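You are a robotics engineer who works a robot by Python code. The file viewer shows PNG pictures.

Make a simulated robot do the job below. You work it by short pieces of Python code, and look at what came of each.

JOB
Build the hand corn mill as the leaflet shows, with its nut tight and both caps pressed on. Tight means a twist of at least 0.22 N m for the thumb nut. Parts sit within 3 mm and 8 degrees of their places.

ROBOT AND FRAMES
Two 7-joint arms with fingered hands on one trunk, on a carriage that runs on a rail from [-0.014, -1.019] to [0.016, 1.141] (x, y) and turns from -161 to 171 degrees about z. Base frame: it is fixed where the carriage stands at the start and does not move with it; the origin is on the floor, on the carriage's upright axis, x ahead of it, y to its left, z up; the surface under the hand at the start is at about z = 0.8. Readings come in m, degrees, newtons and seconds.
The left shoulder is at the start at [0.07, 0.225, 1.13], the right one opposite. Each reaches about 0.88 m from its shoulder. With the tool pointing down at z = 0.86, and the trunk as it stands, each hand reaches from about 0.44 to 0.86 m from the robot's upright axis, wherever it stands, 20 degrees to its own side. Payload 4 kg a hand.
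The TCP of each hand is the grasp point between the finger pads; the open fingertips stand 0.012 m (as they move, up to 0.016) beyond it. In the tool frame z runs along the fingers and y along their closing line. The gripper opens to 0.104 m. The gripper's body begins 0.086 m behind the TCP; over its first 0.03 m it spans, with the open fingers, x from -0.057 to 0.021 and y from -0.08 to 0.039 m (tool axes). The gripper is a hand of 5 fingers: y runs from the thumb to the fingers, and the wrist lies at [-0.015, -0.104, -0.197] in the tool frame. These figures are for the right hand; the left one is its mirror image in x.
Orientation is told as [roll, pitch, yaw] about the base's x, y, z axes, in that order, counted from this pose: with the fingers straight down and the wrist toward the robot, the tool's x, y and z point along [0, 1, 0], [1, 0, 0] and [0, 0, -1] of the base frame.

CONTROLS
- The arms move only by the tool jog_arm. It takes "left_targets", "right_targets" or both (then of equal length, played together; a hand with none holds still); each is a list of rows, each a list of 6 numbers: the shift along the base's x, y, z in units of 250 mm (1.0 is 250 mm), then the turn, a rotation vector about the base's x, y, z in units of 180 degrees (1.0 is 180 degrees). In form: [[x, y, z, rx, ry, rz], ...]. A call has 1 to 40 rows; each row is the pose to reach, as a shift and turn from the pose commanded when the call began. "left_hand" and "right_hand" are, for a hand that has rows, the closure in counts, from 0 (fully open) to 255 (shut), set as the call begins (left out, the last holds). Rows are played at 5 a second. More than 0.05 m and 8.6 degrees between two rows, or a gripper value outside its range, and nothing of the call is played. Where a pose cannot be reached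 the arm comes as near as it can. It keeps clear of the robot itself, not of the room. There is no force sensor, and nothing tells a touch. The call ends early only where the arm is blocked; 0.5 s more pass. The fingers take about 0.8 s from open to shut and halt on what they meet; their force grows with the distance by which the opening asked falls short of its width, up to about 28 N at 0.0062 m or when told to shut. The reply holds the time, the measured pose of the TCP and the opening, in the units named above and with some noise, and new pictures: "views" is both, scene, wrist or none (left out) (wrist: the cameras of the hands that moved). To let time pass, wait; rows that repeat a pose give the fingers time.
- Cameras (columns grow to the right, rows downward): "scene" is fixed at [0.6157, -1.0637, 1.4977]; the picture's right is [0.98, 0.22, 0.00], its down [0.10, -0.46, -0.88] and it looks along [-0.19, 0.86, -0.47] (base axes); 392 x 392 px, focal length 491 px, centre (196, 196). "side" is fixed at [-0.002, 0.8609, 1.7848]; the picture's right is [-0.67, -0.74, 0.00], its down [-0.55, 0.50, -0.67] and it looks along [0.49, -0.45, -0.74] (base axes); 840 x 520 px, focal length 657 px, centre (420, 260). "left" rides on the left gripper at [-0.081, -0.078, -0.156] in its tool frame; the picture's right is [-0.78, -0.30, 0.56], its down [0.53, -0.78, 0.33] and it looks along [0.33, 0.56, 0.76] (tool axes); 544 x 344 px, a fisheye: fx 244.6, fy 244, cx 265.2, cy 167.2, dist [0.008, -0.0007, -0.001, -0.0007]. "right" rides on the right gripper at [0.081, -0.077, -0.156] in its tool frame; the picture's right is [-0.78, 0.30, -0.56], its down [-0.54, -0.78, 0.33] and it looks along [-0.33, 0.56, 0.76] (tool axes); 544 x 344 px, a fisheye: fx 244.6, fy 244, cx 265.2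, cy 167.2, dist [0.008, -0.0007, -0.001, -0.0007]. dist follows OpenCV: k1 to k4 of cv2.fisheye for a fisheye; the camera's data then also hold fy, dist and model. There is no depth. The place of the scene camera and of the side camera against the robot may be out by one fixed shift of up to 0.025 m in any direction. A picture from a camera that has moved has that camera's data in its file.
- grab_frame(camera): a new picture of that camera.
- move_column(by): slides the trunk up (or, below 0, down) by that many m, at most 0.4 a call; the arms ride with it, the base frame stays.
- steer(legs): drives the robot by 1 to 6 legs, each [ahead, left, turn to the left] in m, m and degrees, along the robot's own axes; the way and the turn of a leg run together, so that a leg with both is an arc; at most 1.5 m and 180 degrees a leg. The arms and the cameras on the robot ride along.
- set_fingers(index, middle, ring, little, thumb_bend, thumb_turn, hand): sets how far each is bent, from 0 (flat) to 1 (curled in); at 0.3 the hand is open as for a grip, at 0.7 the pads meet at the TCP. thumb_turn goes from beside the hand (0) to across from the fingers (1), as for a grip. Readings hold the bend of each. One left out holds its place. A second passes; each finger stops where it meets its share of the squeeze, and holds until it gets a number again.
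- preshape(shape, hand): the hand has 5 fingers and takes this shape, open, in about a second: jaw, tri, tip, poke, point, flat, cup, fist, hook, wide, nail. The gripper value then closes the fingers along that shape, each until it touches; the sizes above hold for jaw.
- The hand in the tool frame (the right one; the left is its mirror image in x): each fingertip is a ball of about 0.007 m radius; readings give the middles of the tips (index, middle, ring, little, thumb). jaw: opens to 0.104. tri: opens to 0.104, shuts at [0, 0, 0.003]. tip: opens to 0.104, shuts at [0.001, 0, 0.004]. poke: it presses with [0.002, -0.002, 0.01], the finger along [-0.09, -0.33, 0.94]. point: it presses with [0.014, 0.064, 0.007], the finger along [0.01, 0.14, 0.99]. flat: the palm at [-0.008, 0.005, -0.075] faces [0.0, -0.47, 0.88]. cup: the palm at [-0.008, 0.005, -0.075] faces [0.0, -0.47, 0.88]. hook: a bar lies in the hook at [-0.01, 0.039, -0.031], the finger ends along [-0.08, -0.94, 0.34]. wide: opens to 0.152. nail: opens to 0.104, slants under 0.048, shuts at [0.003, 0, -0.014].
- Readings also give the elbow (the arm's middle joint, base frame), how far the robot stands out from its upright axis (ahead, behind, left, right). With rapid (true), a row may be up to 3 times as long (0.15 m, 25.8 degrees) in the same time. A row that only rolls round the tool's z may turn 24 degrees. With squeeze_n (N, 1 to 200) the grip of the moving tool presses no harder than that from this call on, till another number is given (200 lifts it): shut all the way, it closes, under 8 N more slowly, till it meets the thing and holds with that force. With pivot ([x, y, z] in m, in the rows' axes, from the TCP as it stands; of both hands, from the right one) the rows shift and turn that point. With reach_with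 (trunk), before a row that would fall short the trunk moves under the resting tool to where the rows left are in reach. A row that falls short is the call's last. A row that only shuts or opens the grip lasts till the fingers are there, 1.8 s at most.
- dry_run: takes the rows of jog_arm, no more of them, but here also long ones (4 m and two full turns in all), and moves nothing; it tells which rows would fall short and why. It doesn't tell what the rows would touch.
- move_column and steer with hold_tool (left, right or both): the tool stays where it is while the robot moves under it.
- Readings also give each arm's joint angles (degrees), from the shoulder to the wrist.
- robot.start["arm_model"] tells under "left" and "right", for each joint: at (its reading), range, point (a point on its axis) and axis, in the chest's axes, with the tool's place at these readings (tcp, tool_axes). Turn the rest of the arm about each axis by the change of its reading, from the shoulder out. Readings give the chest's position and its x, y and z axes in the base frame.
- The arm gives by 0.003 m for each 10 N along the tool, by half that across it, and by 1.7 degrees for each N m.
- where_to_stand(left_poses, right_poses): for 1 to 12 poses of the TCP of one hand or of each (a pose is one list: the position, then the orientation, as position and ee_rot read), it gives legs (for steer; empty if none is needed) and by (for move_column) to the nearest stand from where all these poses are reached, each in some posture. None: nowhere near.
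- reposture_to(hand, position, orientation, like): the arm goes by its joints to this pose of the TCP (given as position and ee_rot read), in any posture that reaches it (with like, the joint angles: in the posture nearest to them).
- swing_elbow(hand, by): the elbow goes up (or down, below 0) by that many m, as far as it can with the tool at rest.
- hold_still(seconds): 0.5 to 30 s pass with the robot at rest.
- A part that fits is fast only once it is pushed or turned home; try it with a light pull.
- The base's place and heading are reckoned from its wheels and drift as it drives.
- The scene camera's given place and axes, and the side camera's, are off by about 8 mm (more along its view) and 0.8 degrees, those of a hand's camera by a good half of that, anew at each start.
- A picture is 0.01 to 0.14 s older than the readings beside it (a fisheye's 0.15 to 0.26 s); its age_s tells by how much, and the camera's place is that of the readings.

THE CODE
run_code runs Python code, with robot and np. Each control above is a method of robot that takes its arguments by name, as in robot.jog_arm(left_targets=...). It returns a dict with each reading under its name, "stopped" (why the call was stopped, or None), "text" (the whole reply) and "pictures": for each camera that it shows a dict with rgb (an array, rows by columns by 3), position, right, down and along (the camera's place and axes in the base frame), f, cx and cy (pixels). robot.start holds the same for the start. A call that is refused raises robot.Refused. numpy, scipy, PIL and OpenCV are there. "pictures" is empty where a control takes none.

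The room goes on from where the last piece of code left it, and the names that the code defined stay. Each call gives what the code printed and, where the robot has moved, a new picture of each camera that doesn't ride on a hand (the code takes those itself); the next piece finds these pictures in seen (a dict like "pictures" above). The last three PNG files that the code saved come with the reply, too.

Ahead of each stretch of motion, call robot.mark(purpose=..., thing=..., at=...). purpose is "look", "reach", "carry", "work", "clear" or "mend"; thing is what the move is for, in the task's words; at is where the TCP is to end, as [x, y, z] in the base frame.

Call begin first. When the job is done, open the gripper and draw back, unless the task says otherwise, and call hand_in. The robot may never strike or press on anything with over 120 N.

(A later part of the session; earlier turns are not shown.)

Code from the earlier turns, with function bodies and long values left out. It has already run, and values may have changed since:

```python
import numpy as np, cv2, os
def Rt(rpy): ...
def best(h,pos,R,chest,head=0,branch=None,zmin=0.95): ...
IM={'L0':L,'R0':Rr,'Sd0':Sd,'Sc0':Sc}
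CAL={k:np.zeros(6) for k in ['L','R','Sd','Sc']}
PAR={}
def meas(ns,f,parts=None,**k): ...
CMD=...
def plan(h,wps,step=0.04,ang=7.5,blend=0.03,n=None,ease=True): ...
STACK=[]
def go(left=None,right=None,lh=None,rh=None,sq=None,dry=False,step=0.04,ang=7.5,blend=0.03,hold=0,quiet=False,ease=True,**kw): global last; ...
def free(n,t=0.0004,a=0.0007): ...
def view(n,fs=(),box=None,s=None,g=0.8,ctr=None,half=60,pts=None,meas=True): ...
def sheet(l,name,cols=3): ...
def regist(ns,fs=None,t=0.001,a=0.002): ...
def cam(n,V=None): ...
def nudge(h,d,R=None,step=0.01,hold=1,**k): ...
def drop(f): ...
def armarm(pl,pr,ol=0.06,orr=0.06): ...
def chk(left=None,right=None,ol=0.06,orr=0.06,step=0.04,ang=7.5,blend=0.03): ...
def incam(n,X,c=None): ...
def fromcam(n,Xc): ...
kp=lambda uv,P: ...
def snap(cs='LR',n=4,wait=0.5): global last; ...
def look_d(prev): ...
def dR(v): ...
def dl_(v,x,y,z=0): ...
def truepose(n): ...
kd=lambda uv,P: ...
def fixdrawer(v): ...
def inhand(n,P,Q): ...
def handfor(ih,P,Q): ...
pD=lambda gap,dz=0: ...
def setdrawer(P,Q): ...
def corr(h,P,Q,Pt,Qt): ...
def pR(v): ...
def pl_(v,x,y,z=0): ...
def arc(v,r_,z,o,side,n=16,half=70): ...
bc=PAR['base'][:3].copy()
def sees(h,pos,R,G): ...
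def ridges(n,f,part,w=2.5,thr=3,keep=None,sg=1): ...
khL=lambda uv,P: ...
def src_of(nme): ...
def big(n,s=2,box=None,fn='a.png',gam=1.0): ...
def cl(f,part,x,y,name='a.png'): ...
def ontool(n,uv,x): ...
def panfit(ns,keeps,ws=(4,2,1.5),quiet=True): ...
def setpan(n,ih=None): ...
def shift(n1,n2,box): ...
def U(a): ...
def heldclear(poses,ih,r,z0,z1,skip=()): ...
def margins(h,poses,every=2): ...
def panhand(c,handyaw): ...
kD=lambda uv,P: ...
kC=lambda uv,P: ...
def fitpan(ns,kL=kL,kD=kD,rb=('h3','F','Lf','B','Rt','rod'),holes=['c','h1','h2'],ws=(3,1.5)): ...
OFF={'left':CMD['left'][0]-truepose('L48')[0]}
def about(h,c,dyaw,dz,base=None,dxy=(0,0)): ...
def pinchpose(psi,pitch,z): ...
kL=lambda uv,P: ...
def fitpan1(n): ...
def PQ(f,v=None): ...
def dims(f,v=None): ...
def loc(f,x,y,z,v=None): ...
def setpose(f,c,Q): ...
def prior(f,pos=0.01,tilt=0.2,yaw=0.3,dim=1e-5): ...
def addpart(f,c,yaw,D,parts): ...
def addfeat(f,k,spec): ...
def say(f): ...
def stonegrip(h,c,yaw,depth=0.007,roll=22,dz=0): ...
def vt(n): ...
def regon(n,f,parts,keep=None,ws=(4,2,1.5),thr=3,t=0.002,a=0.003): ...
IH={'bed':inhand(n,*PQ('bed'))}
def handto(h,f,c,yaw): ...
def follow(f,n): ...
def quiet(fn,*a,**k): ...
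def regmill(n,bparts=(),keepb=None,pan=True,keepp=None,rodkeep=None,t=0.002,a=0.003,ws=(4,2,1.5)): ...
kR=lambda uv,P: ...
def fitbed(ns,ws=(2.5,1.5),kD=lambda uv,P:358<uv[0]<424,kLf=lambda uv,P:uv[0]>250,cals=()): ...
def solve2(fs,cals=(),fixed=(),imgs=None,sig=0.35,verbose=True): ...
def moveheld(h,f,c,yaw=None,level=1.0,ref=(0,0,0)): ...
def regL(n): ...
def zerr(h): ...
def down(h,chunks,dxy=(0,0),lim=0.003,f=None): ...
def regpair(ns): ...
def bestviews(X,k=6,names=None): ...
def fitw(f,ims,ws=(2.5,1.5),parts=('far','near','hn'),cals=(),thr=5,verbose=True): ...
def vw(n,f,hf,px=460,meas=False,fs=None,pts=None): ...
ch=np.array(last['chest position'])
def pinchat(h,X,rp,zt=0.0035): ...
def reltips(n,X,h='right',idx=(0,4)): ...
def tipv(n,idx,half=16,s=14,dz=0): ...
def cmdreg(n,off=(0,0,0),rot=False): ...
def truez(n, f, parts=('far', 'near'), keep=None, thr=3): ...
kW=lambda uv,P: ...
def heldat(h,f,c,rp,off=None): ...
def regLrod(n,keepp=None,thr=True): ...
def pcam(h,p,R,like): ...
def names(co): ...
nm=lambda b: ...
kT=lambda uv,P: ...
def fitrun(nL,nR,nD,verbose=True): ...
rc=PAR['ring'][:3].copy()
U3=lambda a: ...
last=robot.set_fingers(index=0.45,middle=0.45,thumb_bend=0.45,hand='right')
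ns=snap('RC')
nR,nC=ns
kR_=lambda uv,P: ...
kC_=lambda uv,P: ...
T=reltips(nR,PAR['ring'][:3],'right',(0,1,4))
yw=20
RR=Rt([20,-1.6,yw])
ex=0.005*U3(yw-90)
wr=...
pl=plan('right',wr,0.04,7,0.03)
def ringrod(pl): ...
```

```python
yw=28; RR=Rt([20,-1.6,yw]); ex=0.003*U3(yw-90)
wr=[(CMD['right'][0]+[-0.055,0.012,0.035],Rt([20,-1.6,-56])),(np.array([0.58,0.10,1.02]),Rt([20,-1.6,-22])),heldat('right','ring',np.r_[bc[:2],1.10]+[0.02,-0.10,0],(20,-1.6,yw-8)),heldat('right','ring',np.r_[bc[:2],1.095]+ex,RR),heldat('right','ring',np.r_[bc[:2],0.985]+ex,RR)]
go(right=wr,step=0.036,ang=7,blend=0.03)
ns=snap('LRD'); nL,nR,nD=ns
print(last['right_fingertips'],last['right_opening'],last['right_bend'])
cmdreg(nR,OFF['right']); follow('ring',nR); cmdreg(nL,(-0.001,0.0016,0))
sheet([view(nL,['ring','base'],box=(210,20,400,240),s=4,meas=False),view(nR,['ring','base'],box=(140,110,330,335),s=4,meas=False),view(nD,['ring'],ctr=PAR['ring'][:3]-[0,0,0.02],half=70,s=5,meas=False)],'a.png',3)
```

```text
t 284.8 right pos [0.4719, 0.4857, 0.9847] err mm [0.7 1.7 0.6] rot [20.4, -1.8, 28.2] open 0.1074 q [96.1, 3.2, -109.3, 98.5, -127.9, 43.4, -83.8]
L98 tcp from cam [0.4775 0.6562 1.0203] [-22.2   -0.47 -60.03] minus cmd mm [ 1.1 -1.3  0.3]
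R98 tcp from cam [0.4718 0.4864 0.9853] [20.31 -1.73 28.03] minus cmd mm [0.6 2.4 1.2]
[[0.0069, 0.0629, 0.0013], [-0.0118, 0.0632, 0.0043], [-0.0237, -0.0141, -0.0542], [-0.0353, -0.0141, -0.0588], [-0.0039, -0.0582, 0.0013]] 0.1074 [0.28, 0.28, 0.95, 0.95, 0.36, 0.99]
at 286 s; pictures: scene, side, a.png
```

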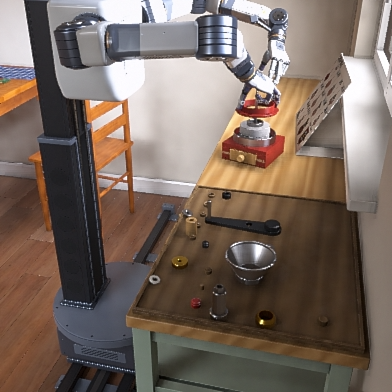

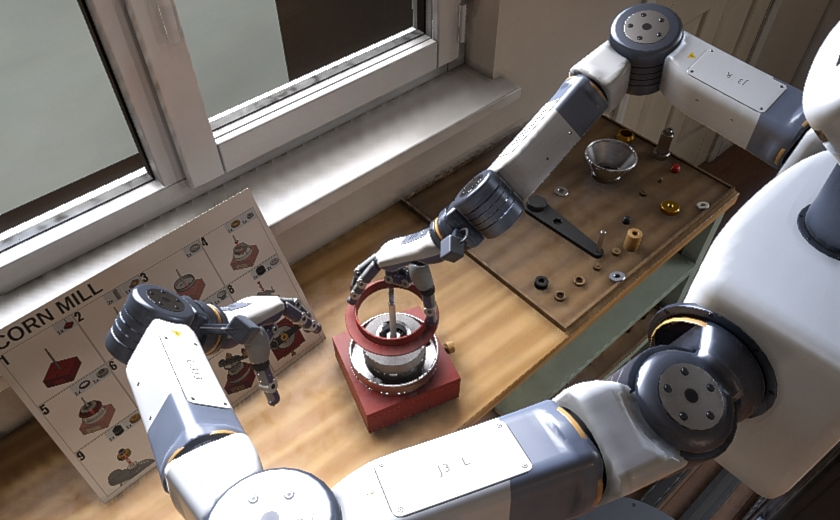

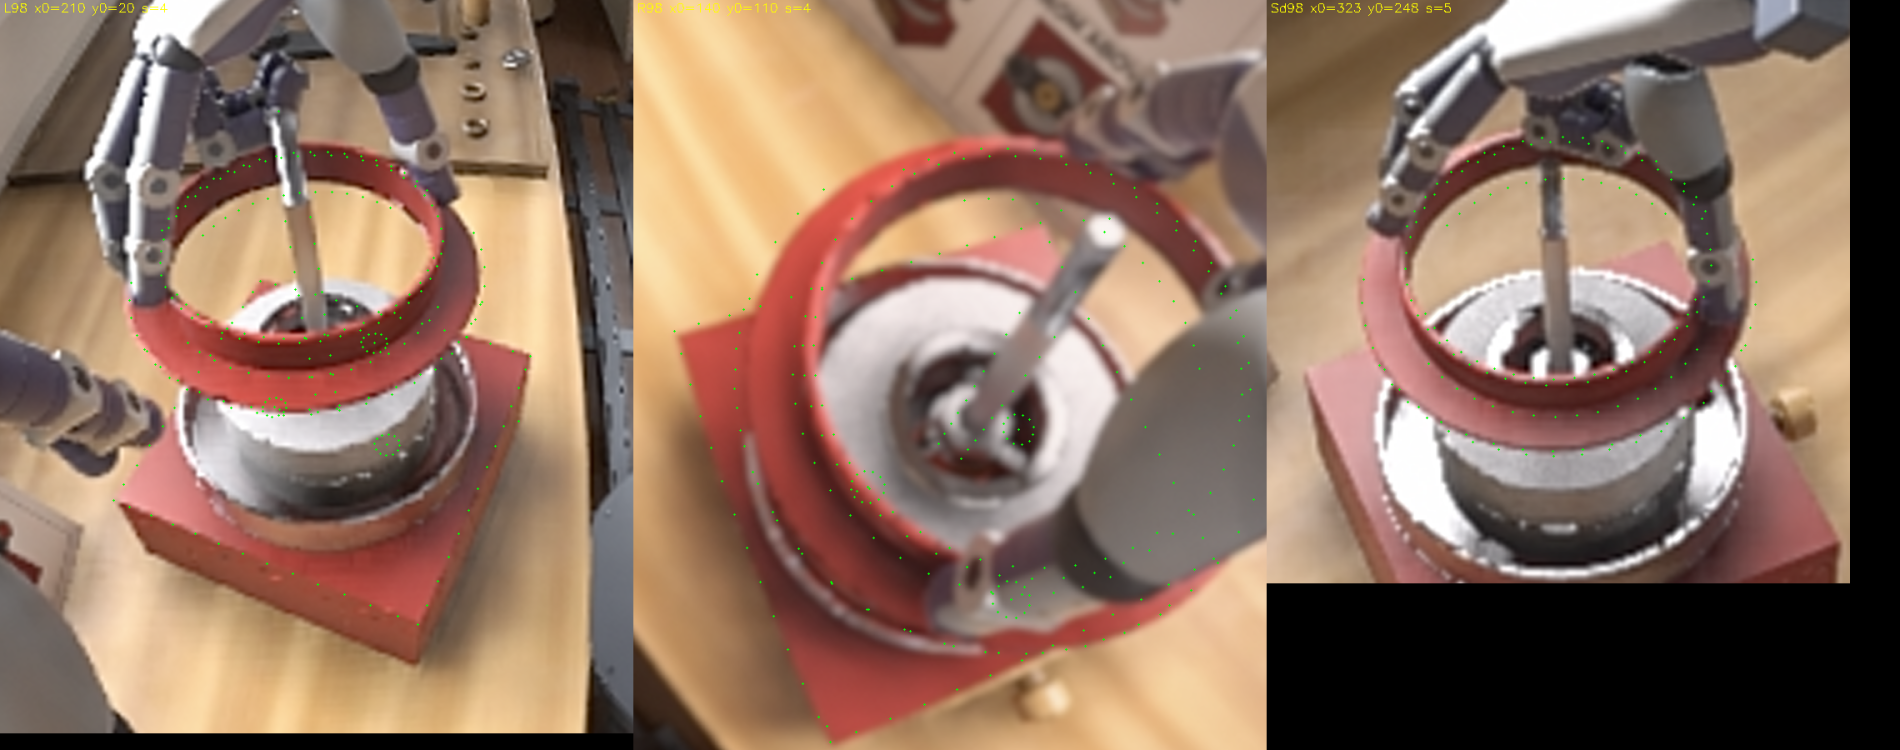

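```python
def regLo(n,like=None,zmin=None):
    if like: CAL[n]=CAL[like].copy()+np.r_[np.array(IM[like]['position'])-IM[n]['position'],0,0,0]
    free(n,0.002,0.003)
    for w in (2.5,1.5):
        meas([n],'base',('Lf','B','F'),w=w,keep=lambda uv,P:uv[0]>335 or uv[1]>165)
        meas([n],'base',['rod'],w=w,keep=lambda uv,P:P[2]>(zmin or STACK[-1][1]+0.015)); meas([n],'thr',['sil'],w=w)
        quiet(regist,[n],['base','thr'],0.002,0.003)
    print('reg',n,np.round(CAL[n]*1000,1),'cmd-true',np.round((IM[n]['cmd'][0]-truepose(n)[0])*1000,1))
cmdreg('L95',(-0.001,0.0016,0)); regLo('L95'); regLo(nL,'L95',0.985)
# the seated runner
drop('run'); prior('run',0.003,0.05,0.3,1e-5)
for w in(2.5,1.5):
    meas(['L95','Sd95'],'run',['top','htop','hin'],w=w,thr=4); quiet(solve2,['run'])
say('run')
PAR['ring'][3:5]=np.radians(3)*U3(yw+180)[:2]; PAR['ring'][:3]+=0.002*U3(yw-90)
prior('ring',0.005,0.1,1e-4,[0.0007,0.001,0.001,0.0007,0.001]); free(nR,0.002,0.003)
kLr=lambda uv,P: not(uv[0]<263 and uv[1]<114) and not(uv[0]>326 and uv[1]<85)
kDr=lambda uv,P: not(uv[0]<360 and uv[1]<305) and not(uv[0]>420 and uv[1]<328)
for w in(3.5,2.5,1.5):
    meas([nL],'ring',['ofar','ifar','inear','fl','flb'],w=w,keep=kLr,thr=4)
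    meas([nD],'ring',['ofar','ifar','inear','fl','flb'],w=min(w,2.5),keep=kDr,thr=4)
    quiet(solve2,['ring'])
solve2(['ring']); say('ring')
sheet([view(nL,['ring'],box=(235,45,365,160),s=7),view(nD,['ring'],ctr=PAR['ring'][:3]-[0,0,0.01],half=55,s=7),view('L95',['run','base','thr'],box=(235,35,385,230),s=4)],'a.png',2)
```

```text
reg L95 [ 0.  -0.1 -1.   0.9 -2.5 -0.1] cmd-true [-1.4  1.3  0.5]
reg L98 [ 0.2 -0.5 -1.3  0.7 -1.8  0.1] cmd-true [-1.6  1.6  0.9]
run c [0.4742 0.4889 0.9161] from rod mm [-0.   0.6] axis deg [-0.2  0.6] yaw 22.0 {'r': np.float64(49.9), 'h': np.float64(25.5), 'rh': np.float64(27.7), 'hh': np.float64(12.1), 'ri': np.float64(22.0), 'a': np.float64(10.0), 'hx': np.float64(6.2)}
ring [ 476.9  487.   987.1  -33.6  -29.5 1566.9] +- [0.2 0.2 0.4 3.7 3.9 0.1]
{('L98', 'ring'): (80, 0.25), ('Sd98', 'ring'): (78, 0.22)}
ring c [0.4769 0.487  0.9871] from rod mm [ 2.7 -1.3] axis deg [-1.7  1.9] yaw 89.8 {'r': np.float64(56.4), 't': np.float64(3.0), 'h': np.float64(17.6), 'rf': np.float64(70.8), 'tf': np.float64(0.3)}
at 286 s; pictures: a.png
```

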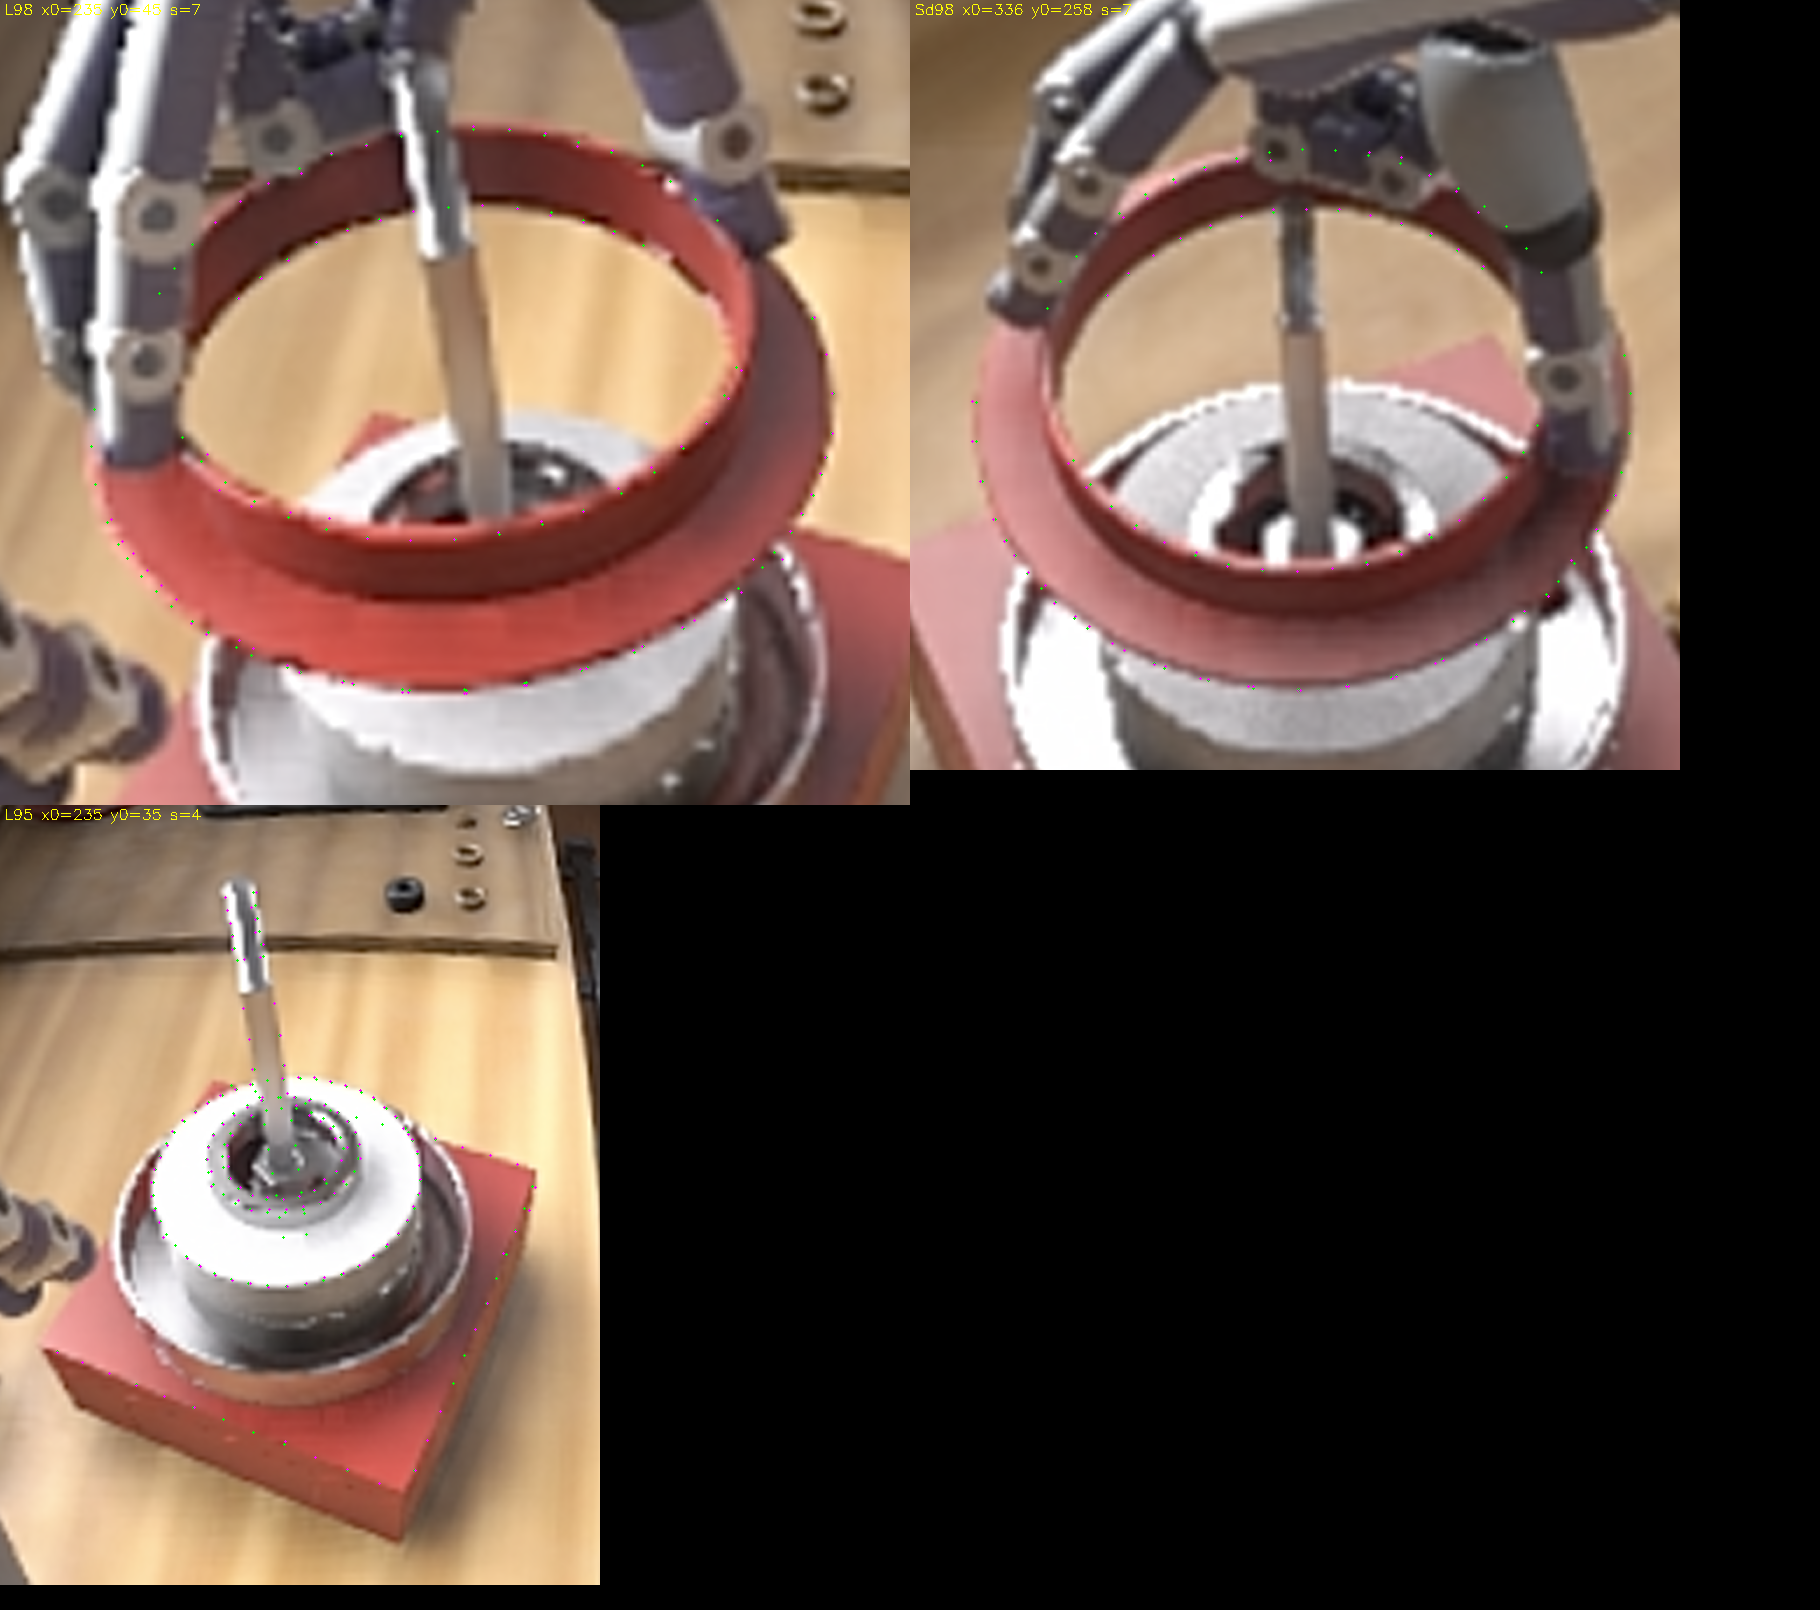

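```python
STACK[:]=[(0.071,0.8895),(0.05,0.9161),(0.028,0.9282)]
PAR['ring'][9:11]=[0.0708,0.0025]; PAR['ring'][8]=0.0155
OFF['right']=np.array([0.0,-0.002,0.0])
w_,(cT,QT)=moveheld('right','ring',np.r_[bc[:2],0.955],level=1.0)
go(right=[w_,(w_[0]+[0,0,-0.035],None)],step=0.009,ang=1.5,blend=0.004); setpose('ring',cT+[0,0,-0.035],QT)
ns=snap('LRD'); nL,nR,nD=ns
regLo(nL,'L95',0.95)
def fitring(nL,nD):
    drop('ring'); prior('ring',0.004,0.05,1e-4,1e-5)
    c_=PAR['ring'][:3]; kk=lambda uv,P: abs(((np.degrees(np.arctan2(P[1]-c_[1],P[0]-c_[0]))-118+180)%360)-180)<68
    for w in(2.5,1.5):
        meas([nL],'ring',['inear','flb'],w=w,keep=kk,thr=4); meas([nD],'ring',['inear','flb'],w=w,keep=kk,thr=4); quiet(solve2,['ring'])
    solve2(['ring']); say('ring')
fitring(nL,nD)
sheet([view(nL,['ring'],ctr=PAR['ring'][:3]-[0,0,0.01],half=62,s=7),view(nD,['ring'],ctr=PAR['ring'][:3]-[0,0,0.01],half=60,s=7),view(nR,[],box=(140,110,330,335),s=4)],'a.png',2)
```

```text
t 290.1 right pos [0.4692, 0.4865, 0.9176] err mm [0.8 1.1 0.5] rot [22.9, -1.1, 28.1] open 0.1071 q [86.8, 3.2, -111.8, 94.8, -137.4, 39.9, -81.0]
L99 tcp from cam [0.4775 0.6562 1.0203] [-22.2   -0.47 -60.04] minus cmd mm [ 1.1 -1.3  0.3]
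R99 tcp from cam [0.4685 0.4862 0.9179] [22.83 -1.08 28.19] minus cmd mm [0.1 0.7 0.7]
reg L99 [ 0.2 -0.4 -1.1  0.4 -1.8  0. ] cmd-true [-1.6  1.7  0.7]
ring [ 472.1  491.2  924.7   70.5   -3.1 1566.9] +- [ 0.4  0.4  1.  14.7 16.2  0.1]
{('L99', 'ring'): (31, 0.25), ('Sd99', 'ring'): (32, 0.57)}
ring c [0.4721 0.4912 0.9247] from rod mm [-2.1  2.9] axis deg [-0.2 -4. ] yaw 89.8 {'r': np.float64(56.4), 't': np.float64(3.0), 'h': np.float64(15.5), 'rf': np.float64(70.8), 'tf': np.float64(2.5)}
at 291 s; pictures: scene, side, a.png
```

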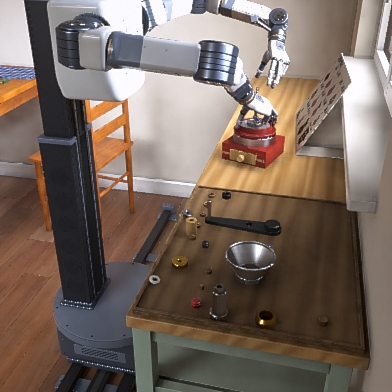

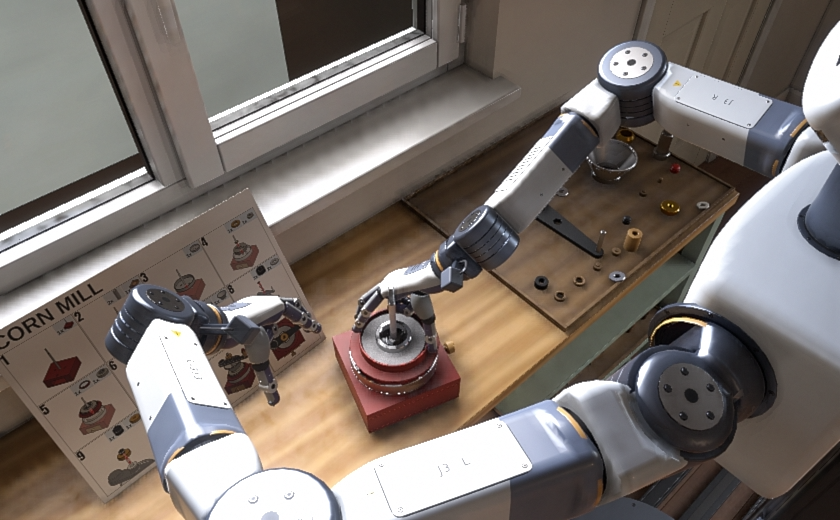

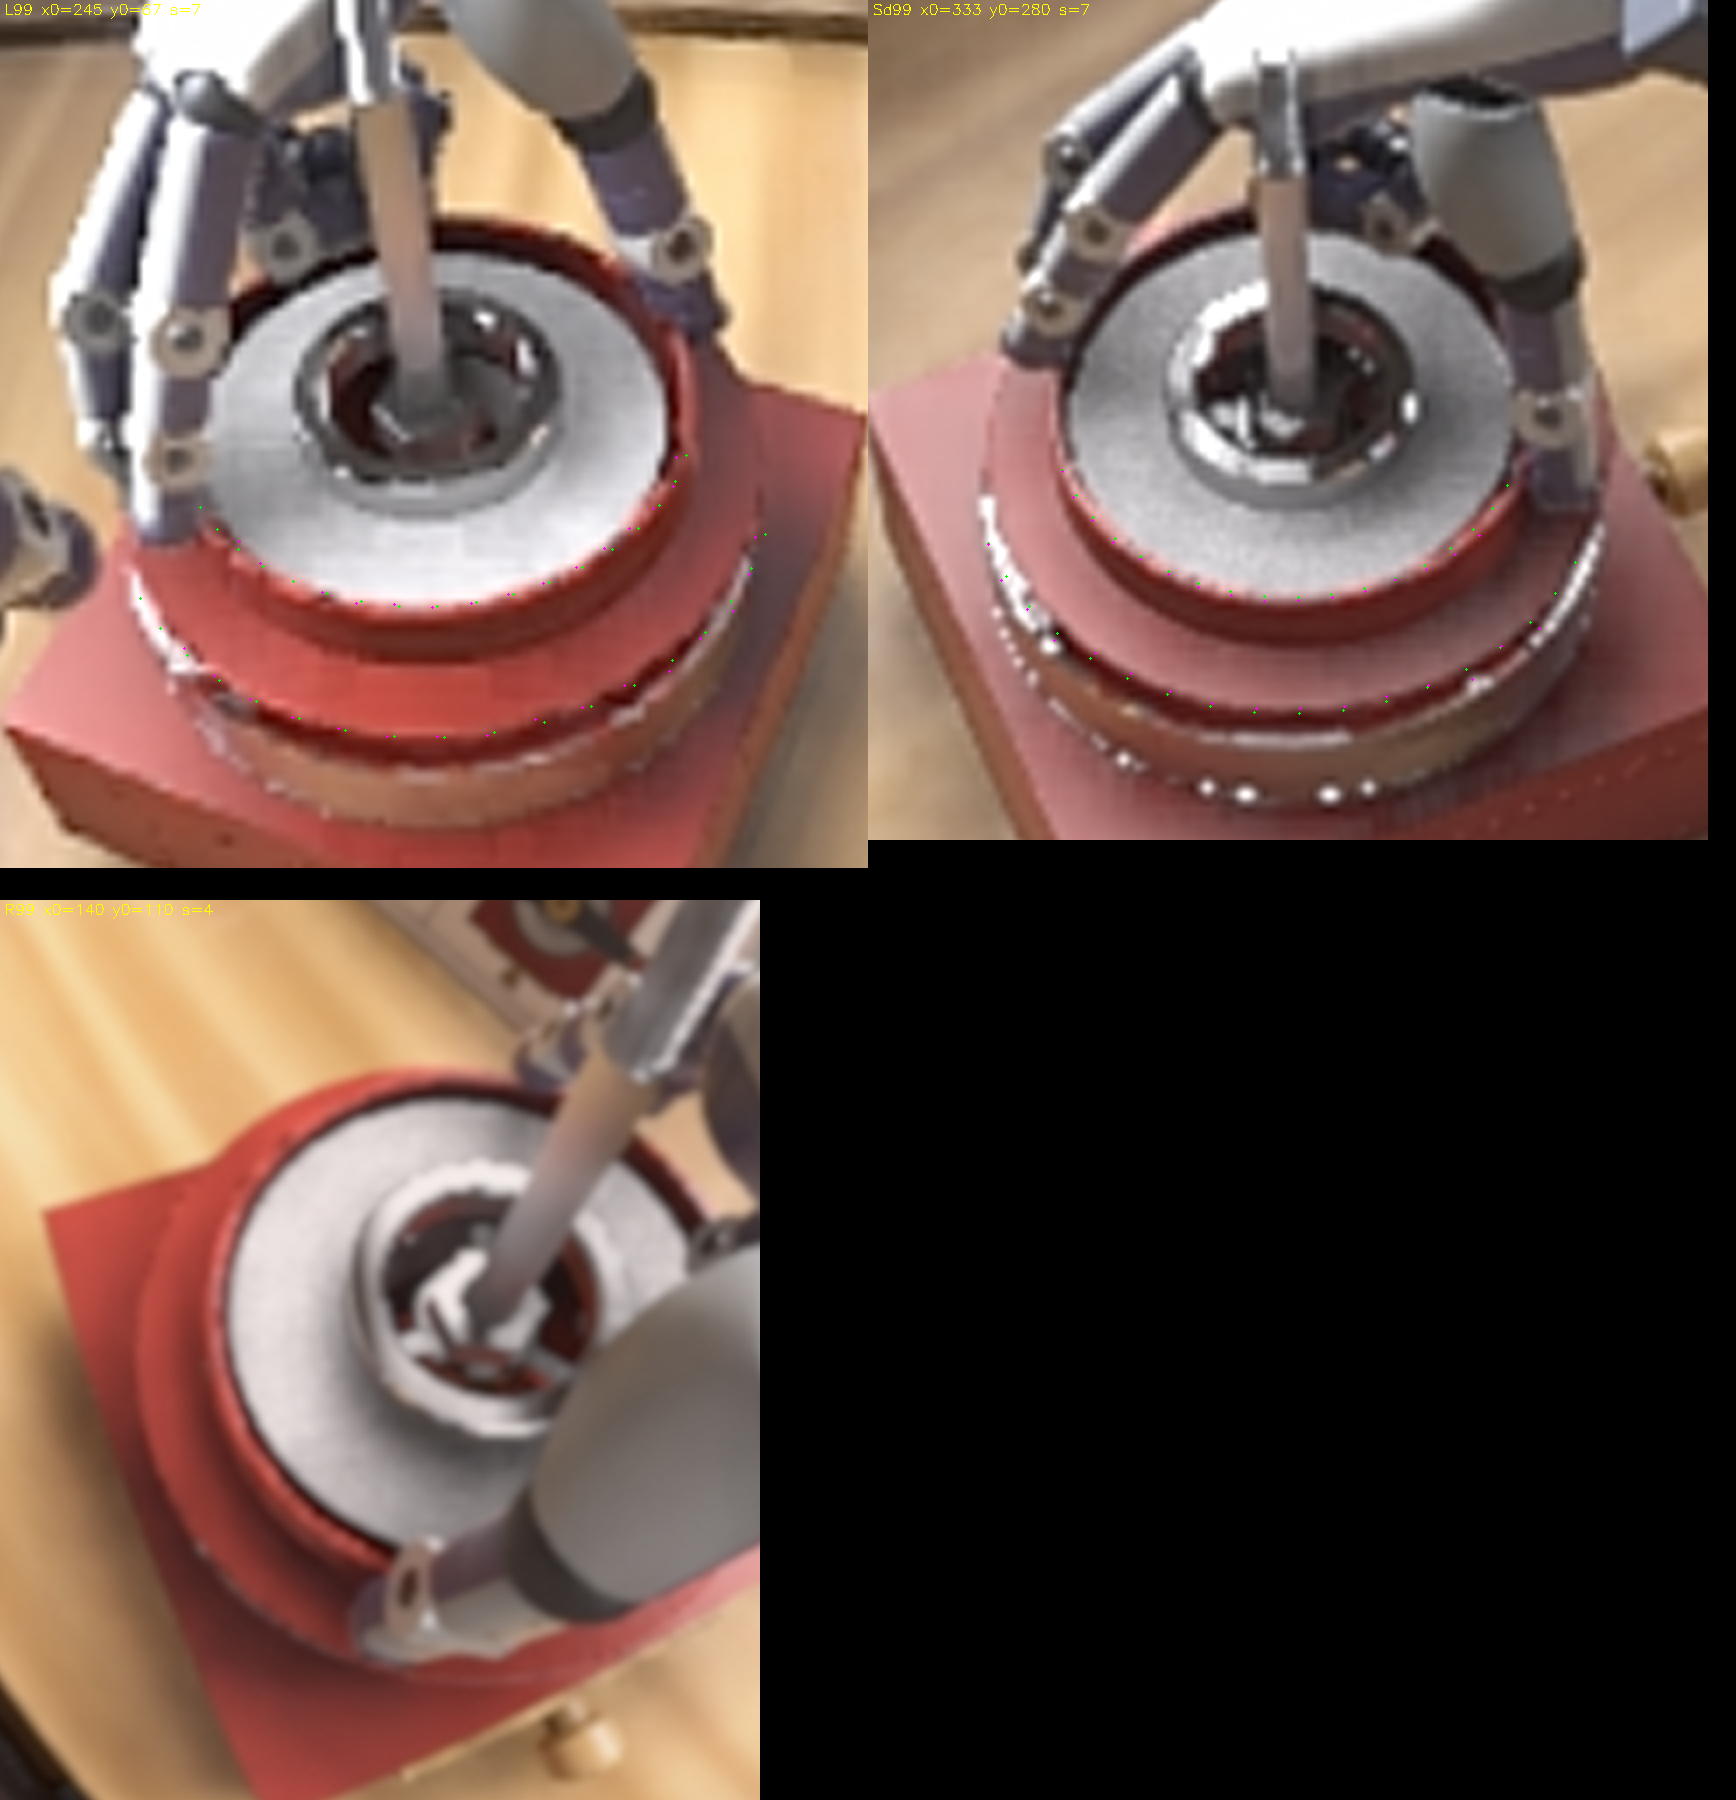

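```python
PAR['ring'][8]=0.0177; setpose('ring',cT+[0,0,-0.035],QT); drop('ring'); prior('ring',0.003,0.04,1e-4,1e-5)
cmdreg(nR,(0,-0.002,-0.0005)); free(nR,0.002,0.003)
az=lambda P:(np.degrees(np.arctan2(P[1]-bc[1],P[0]-bc[0]))+360)%360
inr=lambda a,lo,hi:((a-lo)%360)<((hi-lo)%360)
for w in(2.5,1.5):
    meas([nL],'ring',['inear','fl'],w=w,keep=lambda uv,P:inr(az(P),55,195),thr=4); meas([nL],'ring',['ofar'],w=w,keep=lambda uv,P:inr(az(P),225,275),thr=4)
    meas([nD],'ring',['inear','fl'],w=w,keep=lambda uv,P:inr(az(P),45,190),thr=4)
    meas([nR],'run',['top','htop'],w=w,keep=lambda uv,P:inr(az(P),40,170),thr=4); meas([nR],'ring',['fl','ofar'],w=w,keep=lambda uv,P:inr(az(P),45,190),thr=3)
    meas([nR],'base',['rod'],w=w,keep=lambda uv,P:P[2]>0.95)
    quiet(solve2,['ring'],[nR],['run','base'])
solve2(['ring'],[nR],['run','base']); say('ring'); print((CMD['right'][0]-truepose(nR)[0])*1000)
sheet([view(nL,['ring'],ctr=PAR['ring'][:3]-[0,0,0.01],half=62,s=7),view(nD,['ring'],ctr=PAR['ring'][:3]-[0,0,0.01],half=60,s=7),view(nR,['ring','run'],box=(140,110,330,335),s=4)],'a.png',2)
```

```text
calR99 [ 0.3  1.6 -2.5  1.6  1.3  0.3] +- [0.5 0.4 0.7 2.5 2.7 3. ]
ring [ 474.   487.   920.8   -9.5   -9.6 1566.9] +- [0.2 0.2 0.4 4.3 8.  0.1]
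{('L99', 'ring'): (33, 0.44), ('Sd99', 'ring'): (32, 0.38), ('R99', 'run'): (26, 0.16), ('R99', 'ring'): (9, 0.16), ('R99', 'base'): (6, 0.69)}
ring c [0.474  0.487  0.9208] from rod mm [-0.2 -1.4] axis deg [-0.6  0.5] yaw 89.8 {'r': np.float64(56.4), 't': np.float64(3.0), 'h': np.float64(17.7), 'rf': np.float64(70.8), 'tf': np.float64(2.5)}
[-0.208  -2.6212  1.8438]
at 291 s; pictures: a.png
```

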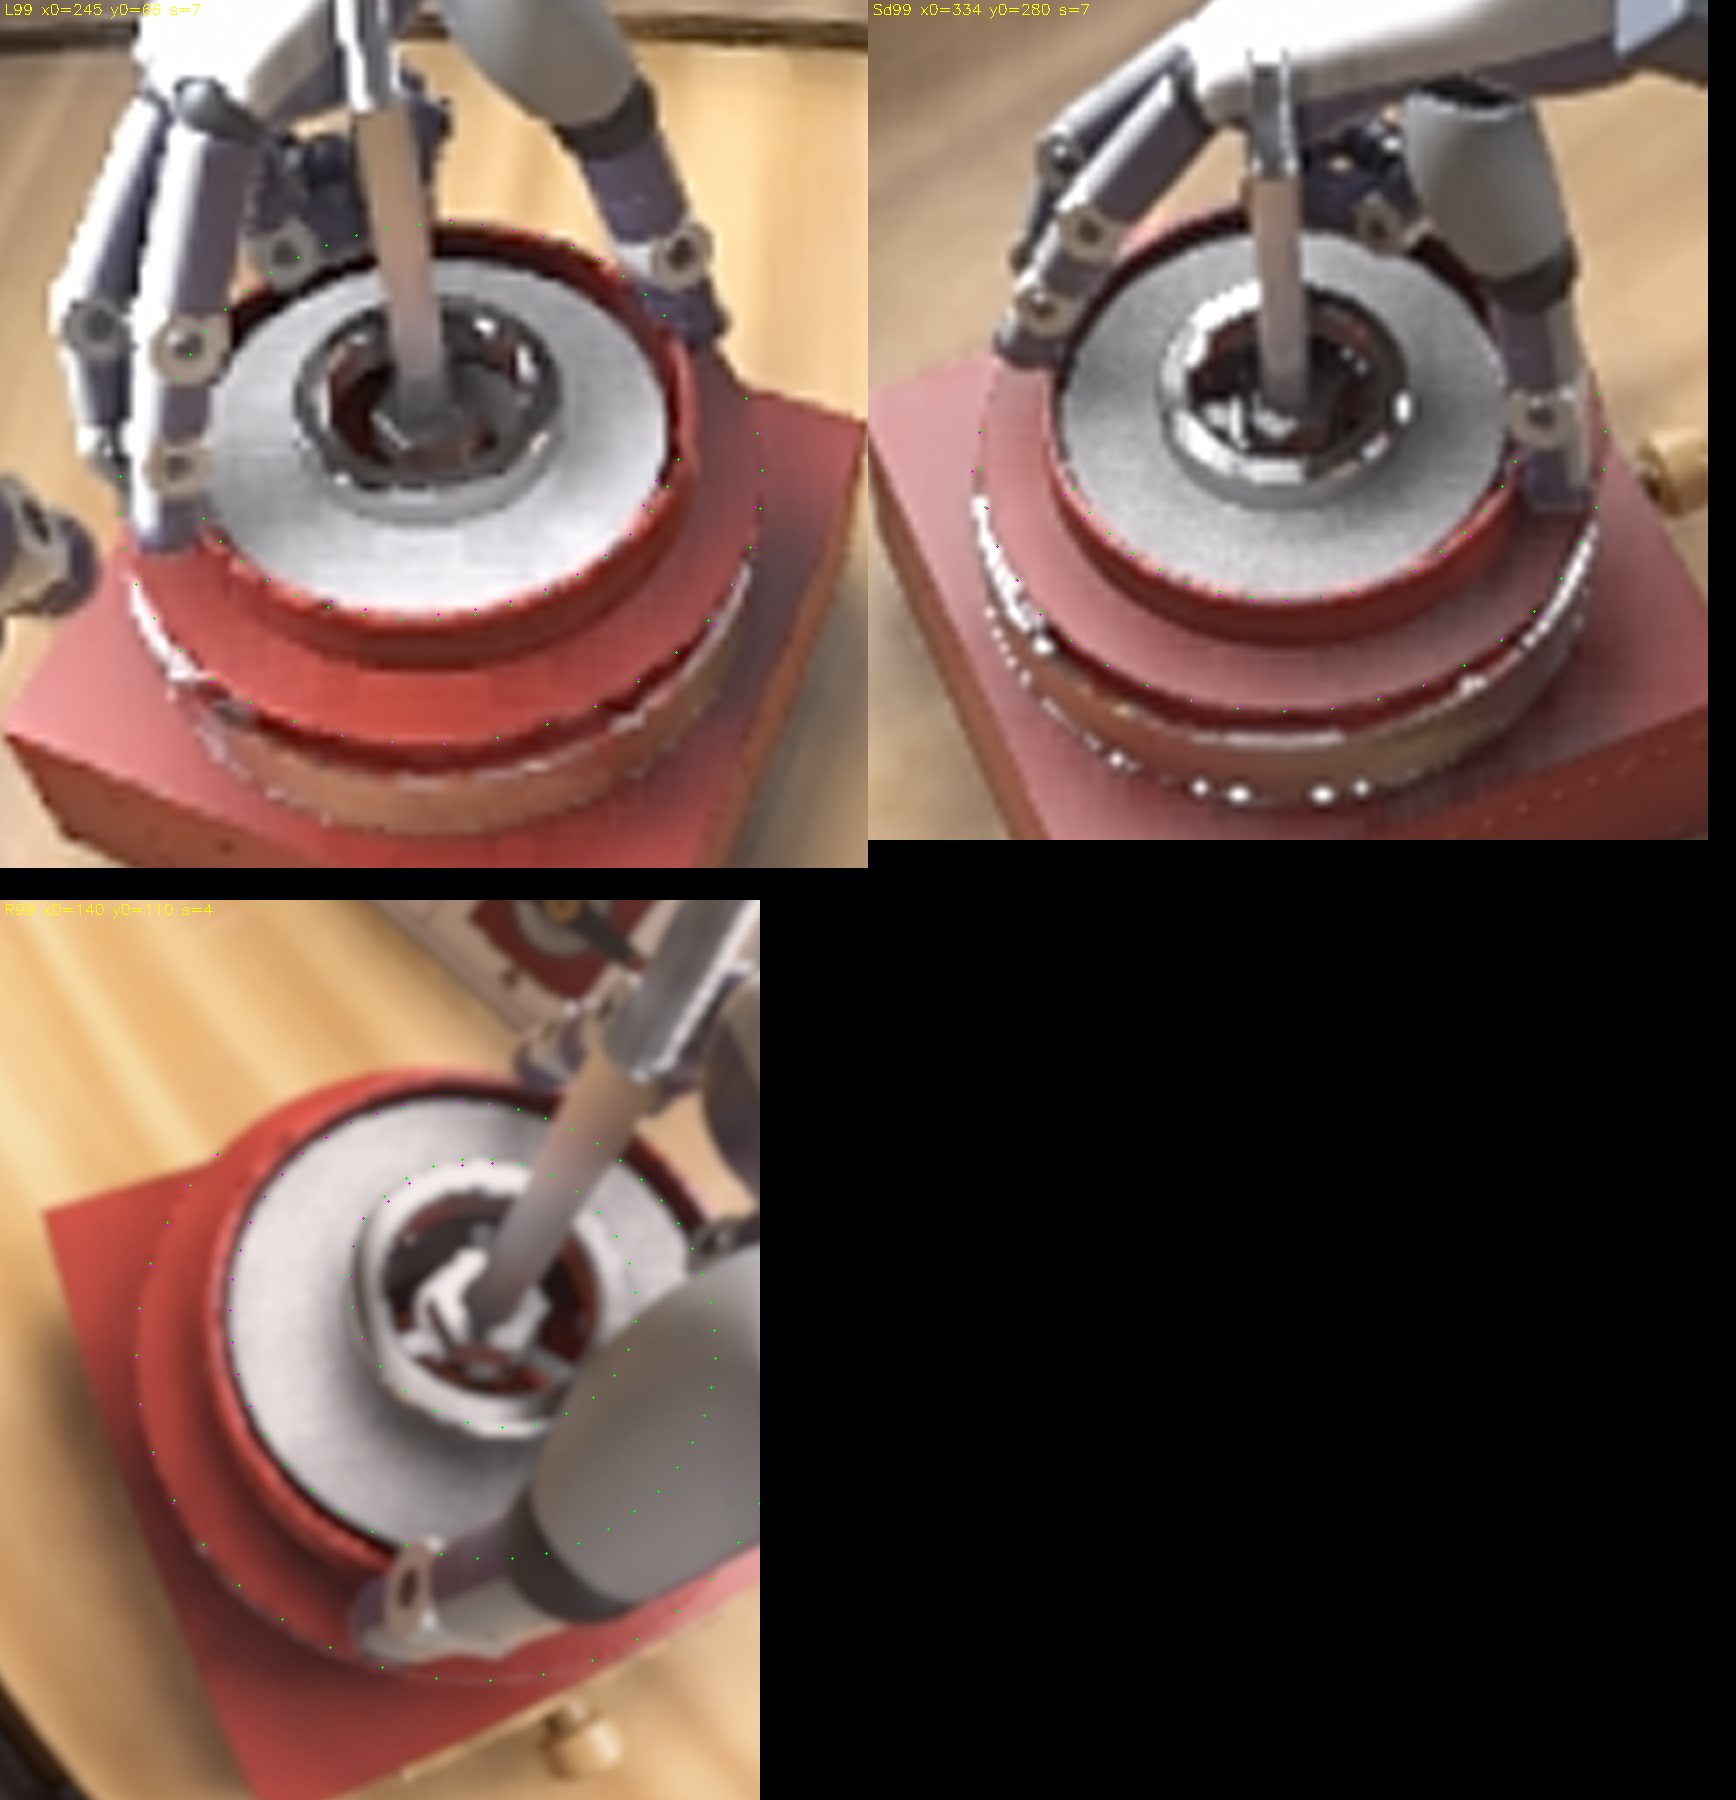

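```python
say('pan')
dxy=PAR['pan'][:2]-PAR['ring'][:2]; print(dxy)
ok=down('right',[(0.0125,0.003)],dxy=np.clip(dxy,-0.0013,0.0013),f='ring')
ns=snap('LRD'); nL,nR,nD=ns
regLo(nL,'L95',0.95); print(shift('R99',nR,(175,200,195,260)))
sheet([view(nL,['ring'],ctr=PAR['ring'][:3]-[0,0,0.01],half=62,s=7,meas=False),view(nD,['ring'],ctr=PAR['ring'][:3]-[0,0,0.01],half=60,s=7,meas=False),view(nR,[],box=(140,110,330,335),s=4)],'a.png',2)
```

```text
Traceback (most recent call last):
  File "code189", line 1, in <module>
    say('pan')
    ~~~^^^^^^^
  File "code103", line 32, in say
    c,Q=PQ(f); print(f,'c',np.round(c,4),'from rod mm',np.round((c[:2]-bc[:2])*1000,1),'axis deg',np.round(np.degrees(Q[:2,2]),1),'yaw',round(np.degrees(PAR[f][5]),1),{k:round(x*1000,1) for k,x in dims(f).items()})
                                                                                                                                                                                                     ~~~~^^^
  File "code103", line 5, in dims
    v=PAR[f] if v is None else v; return dict(zip(DIM[f],v[6:]))
                                                  ~~~^^^
KeyError: 'pan'
at 291 s; pictures: none, as the robot has not moved
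```

```python
print(PAR['pan'])
dxy=PAR['pan'][:2]-PAR['ring'][:2]; print(dxy)
assert np.abs(dxy).max()<0.003
ok=down('right',[(0.0125,0.003)],dxy=np.clip(dxy,-0.0013,0.0013),f='ring')
ns=snap('LRD'); nL,nR,nD=ns
regLo(nL,'L95',0.95); print(shift('R99',nR,(175,200,195,260)))
sheet([view(nL,['ring'],ctr=PAR['ring'][:3]-[0,0,0.01],half=62,s=7,meas=False),view(nD,['ring'],ctr=PAR['ring'][:3]-[0,0,0.01],half=60,s=7,meas=False),view(nR,[],box=(140,110,330,335),s=4)],'a.png',2)
```

```text
[ 0.4742  0.4884  0.8678  0.      0.     -3.3312  0.071   0.0218  0.0029  0.031   0.0582  0.005   0.0061  0.0029]
[0.0002 0.0014]
t 294.7 right pos [0.4697, 0.4879, 0.9067] err mm [1.1 1.2 2.1] rot [22.9, -1.1, 28.1] open 0.1076 q [85.3, 2.7, -112.1, 93.6, -138.8, 39.4, -80.8]
L100 tcp from cam [0.4771 0.6559 1.0205] [-22.17  -0.47 -60.03] minus cmd mm [ 0.7 -1.6  0.5]
R100 tcp from cam [0.4693 0.4879 0.9063] [22.82 -1.13 28.18] minus cmd mm [0.7 1.2 1.7]
reg L100 [-0.9 -0.7 -1.5  1.  -4.2  0.7] cmd-true [-0.6  2.1  0.8]
(array([-0.38, -0.97]), 0.928)
at 296 s; pictures: scene, side, a.png
```

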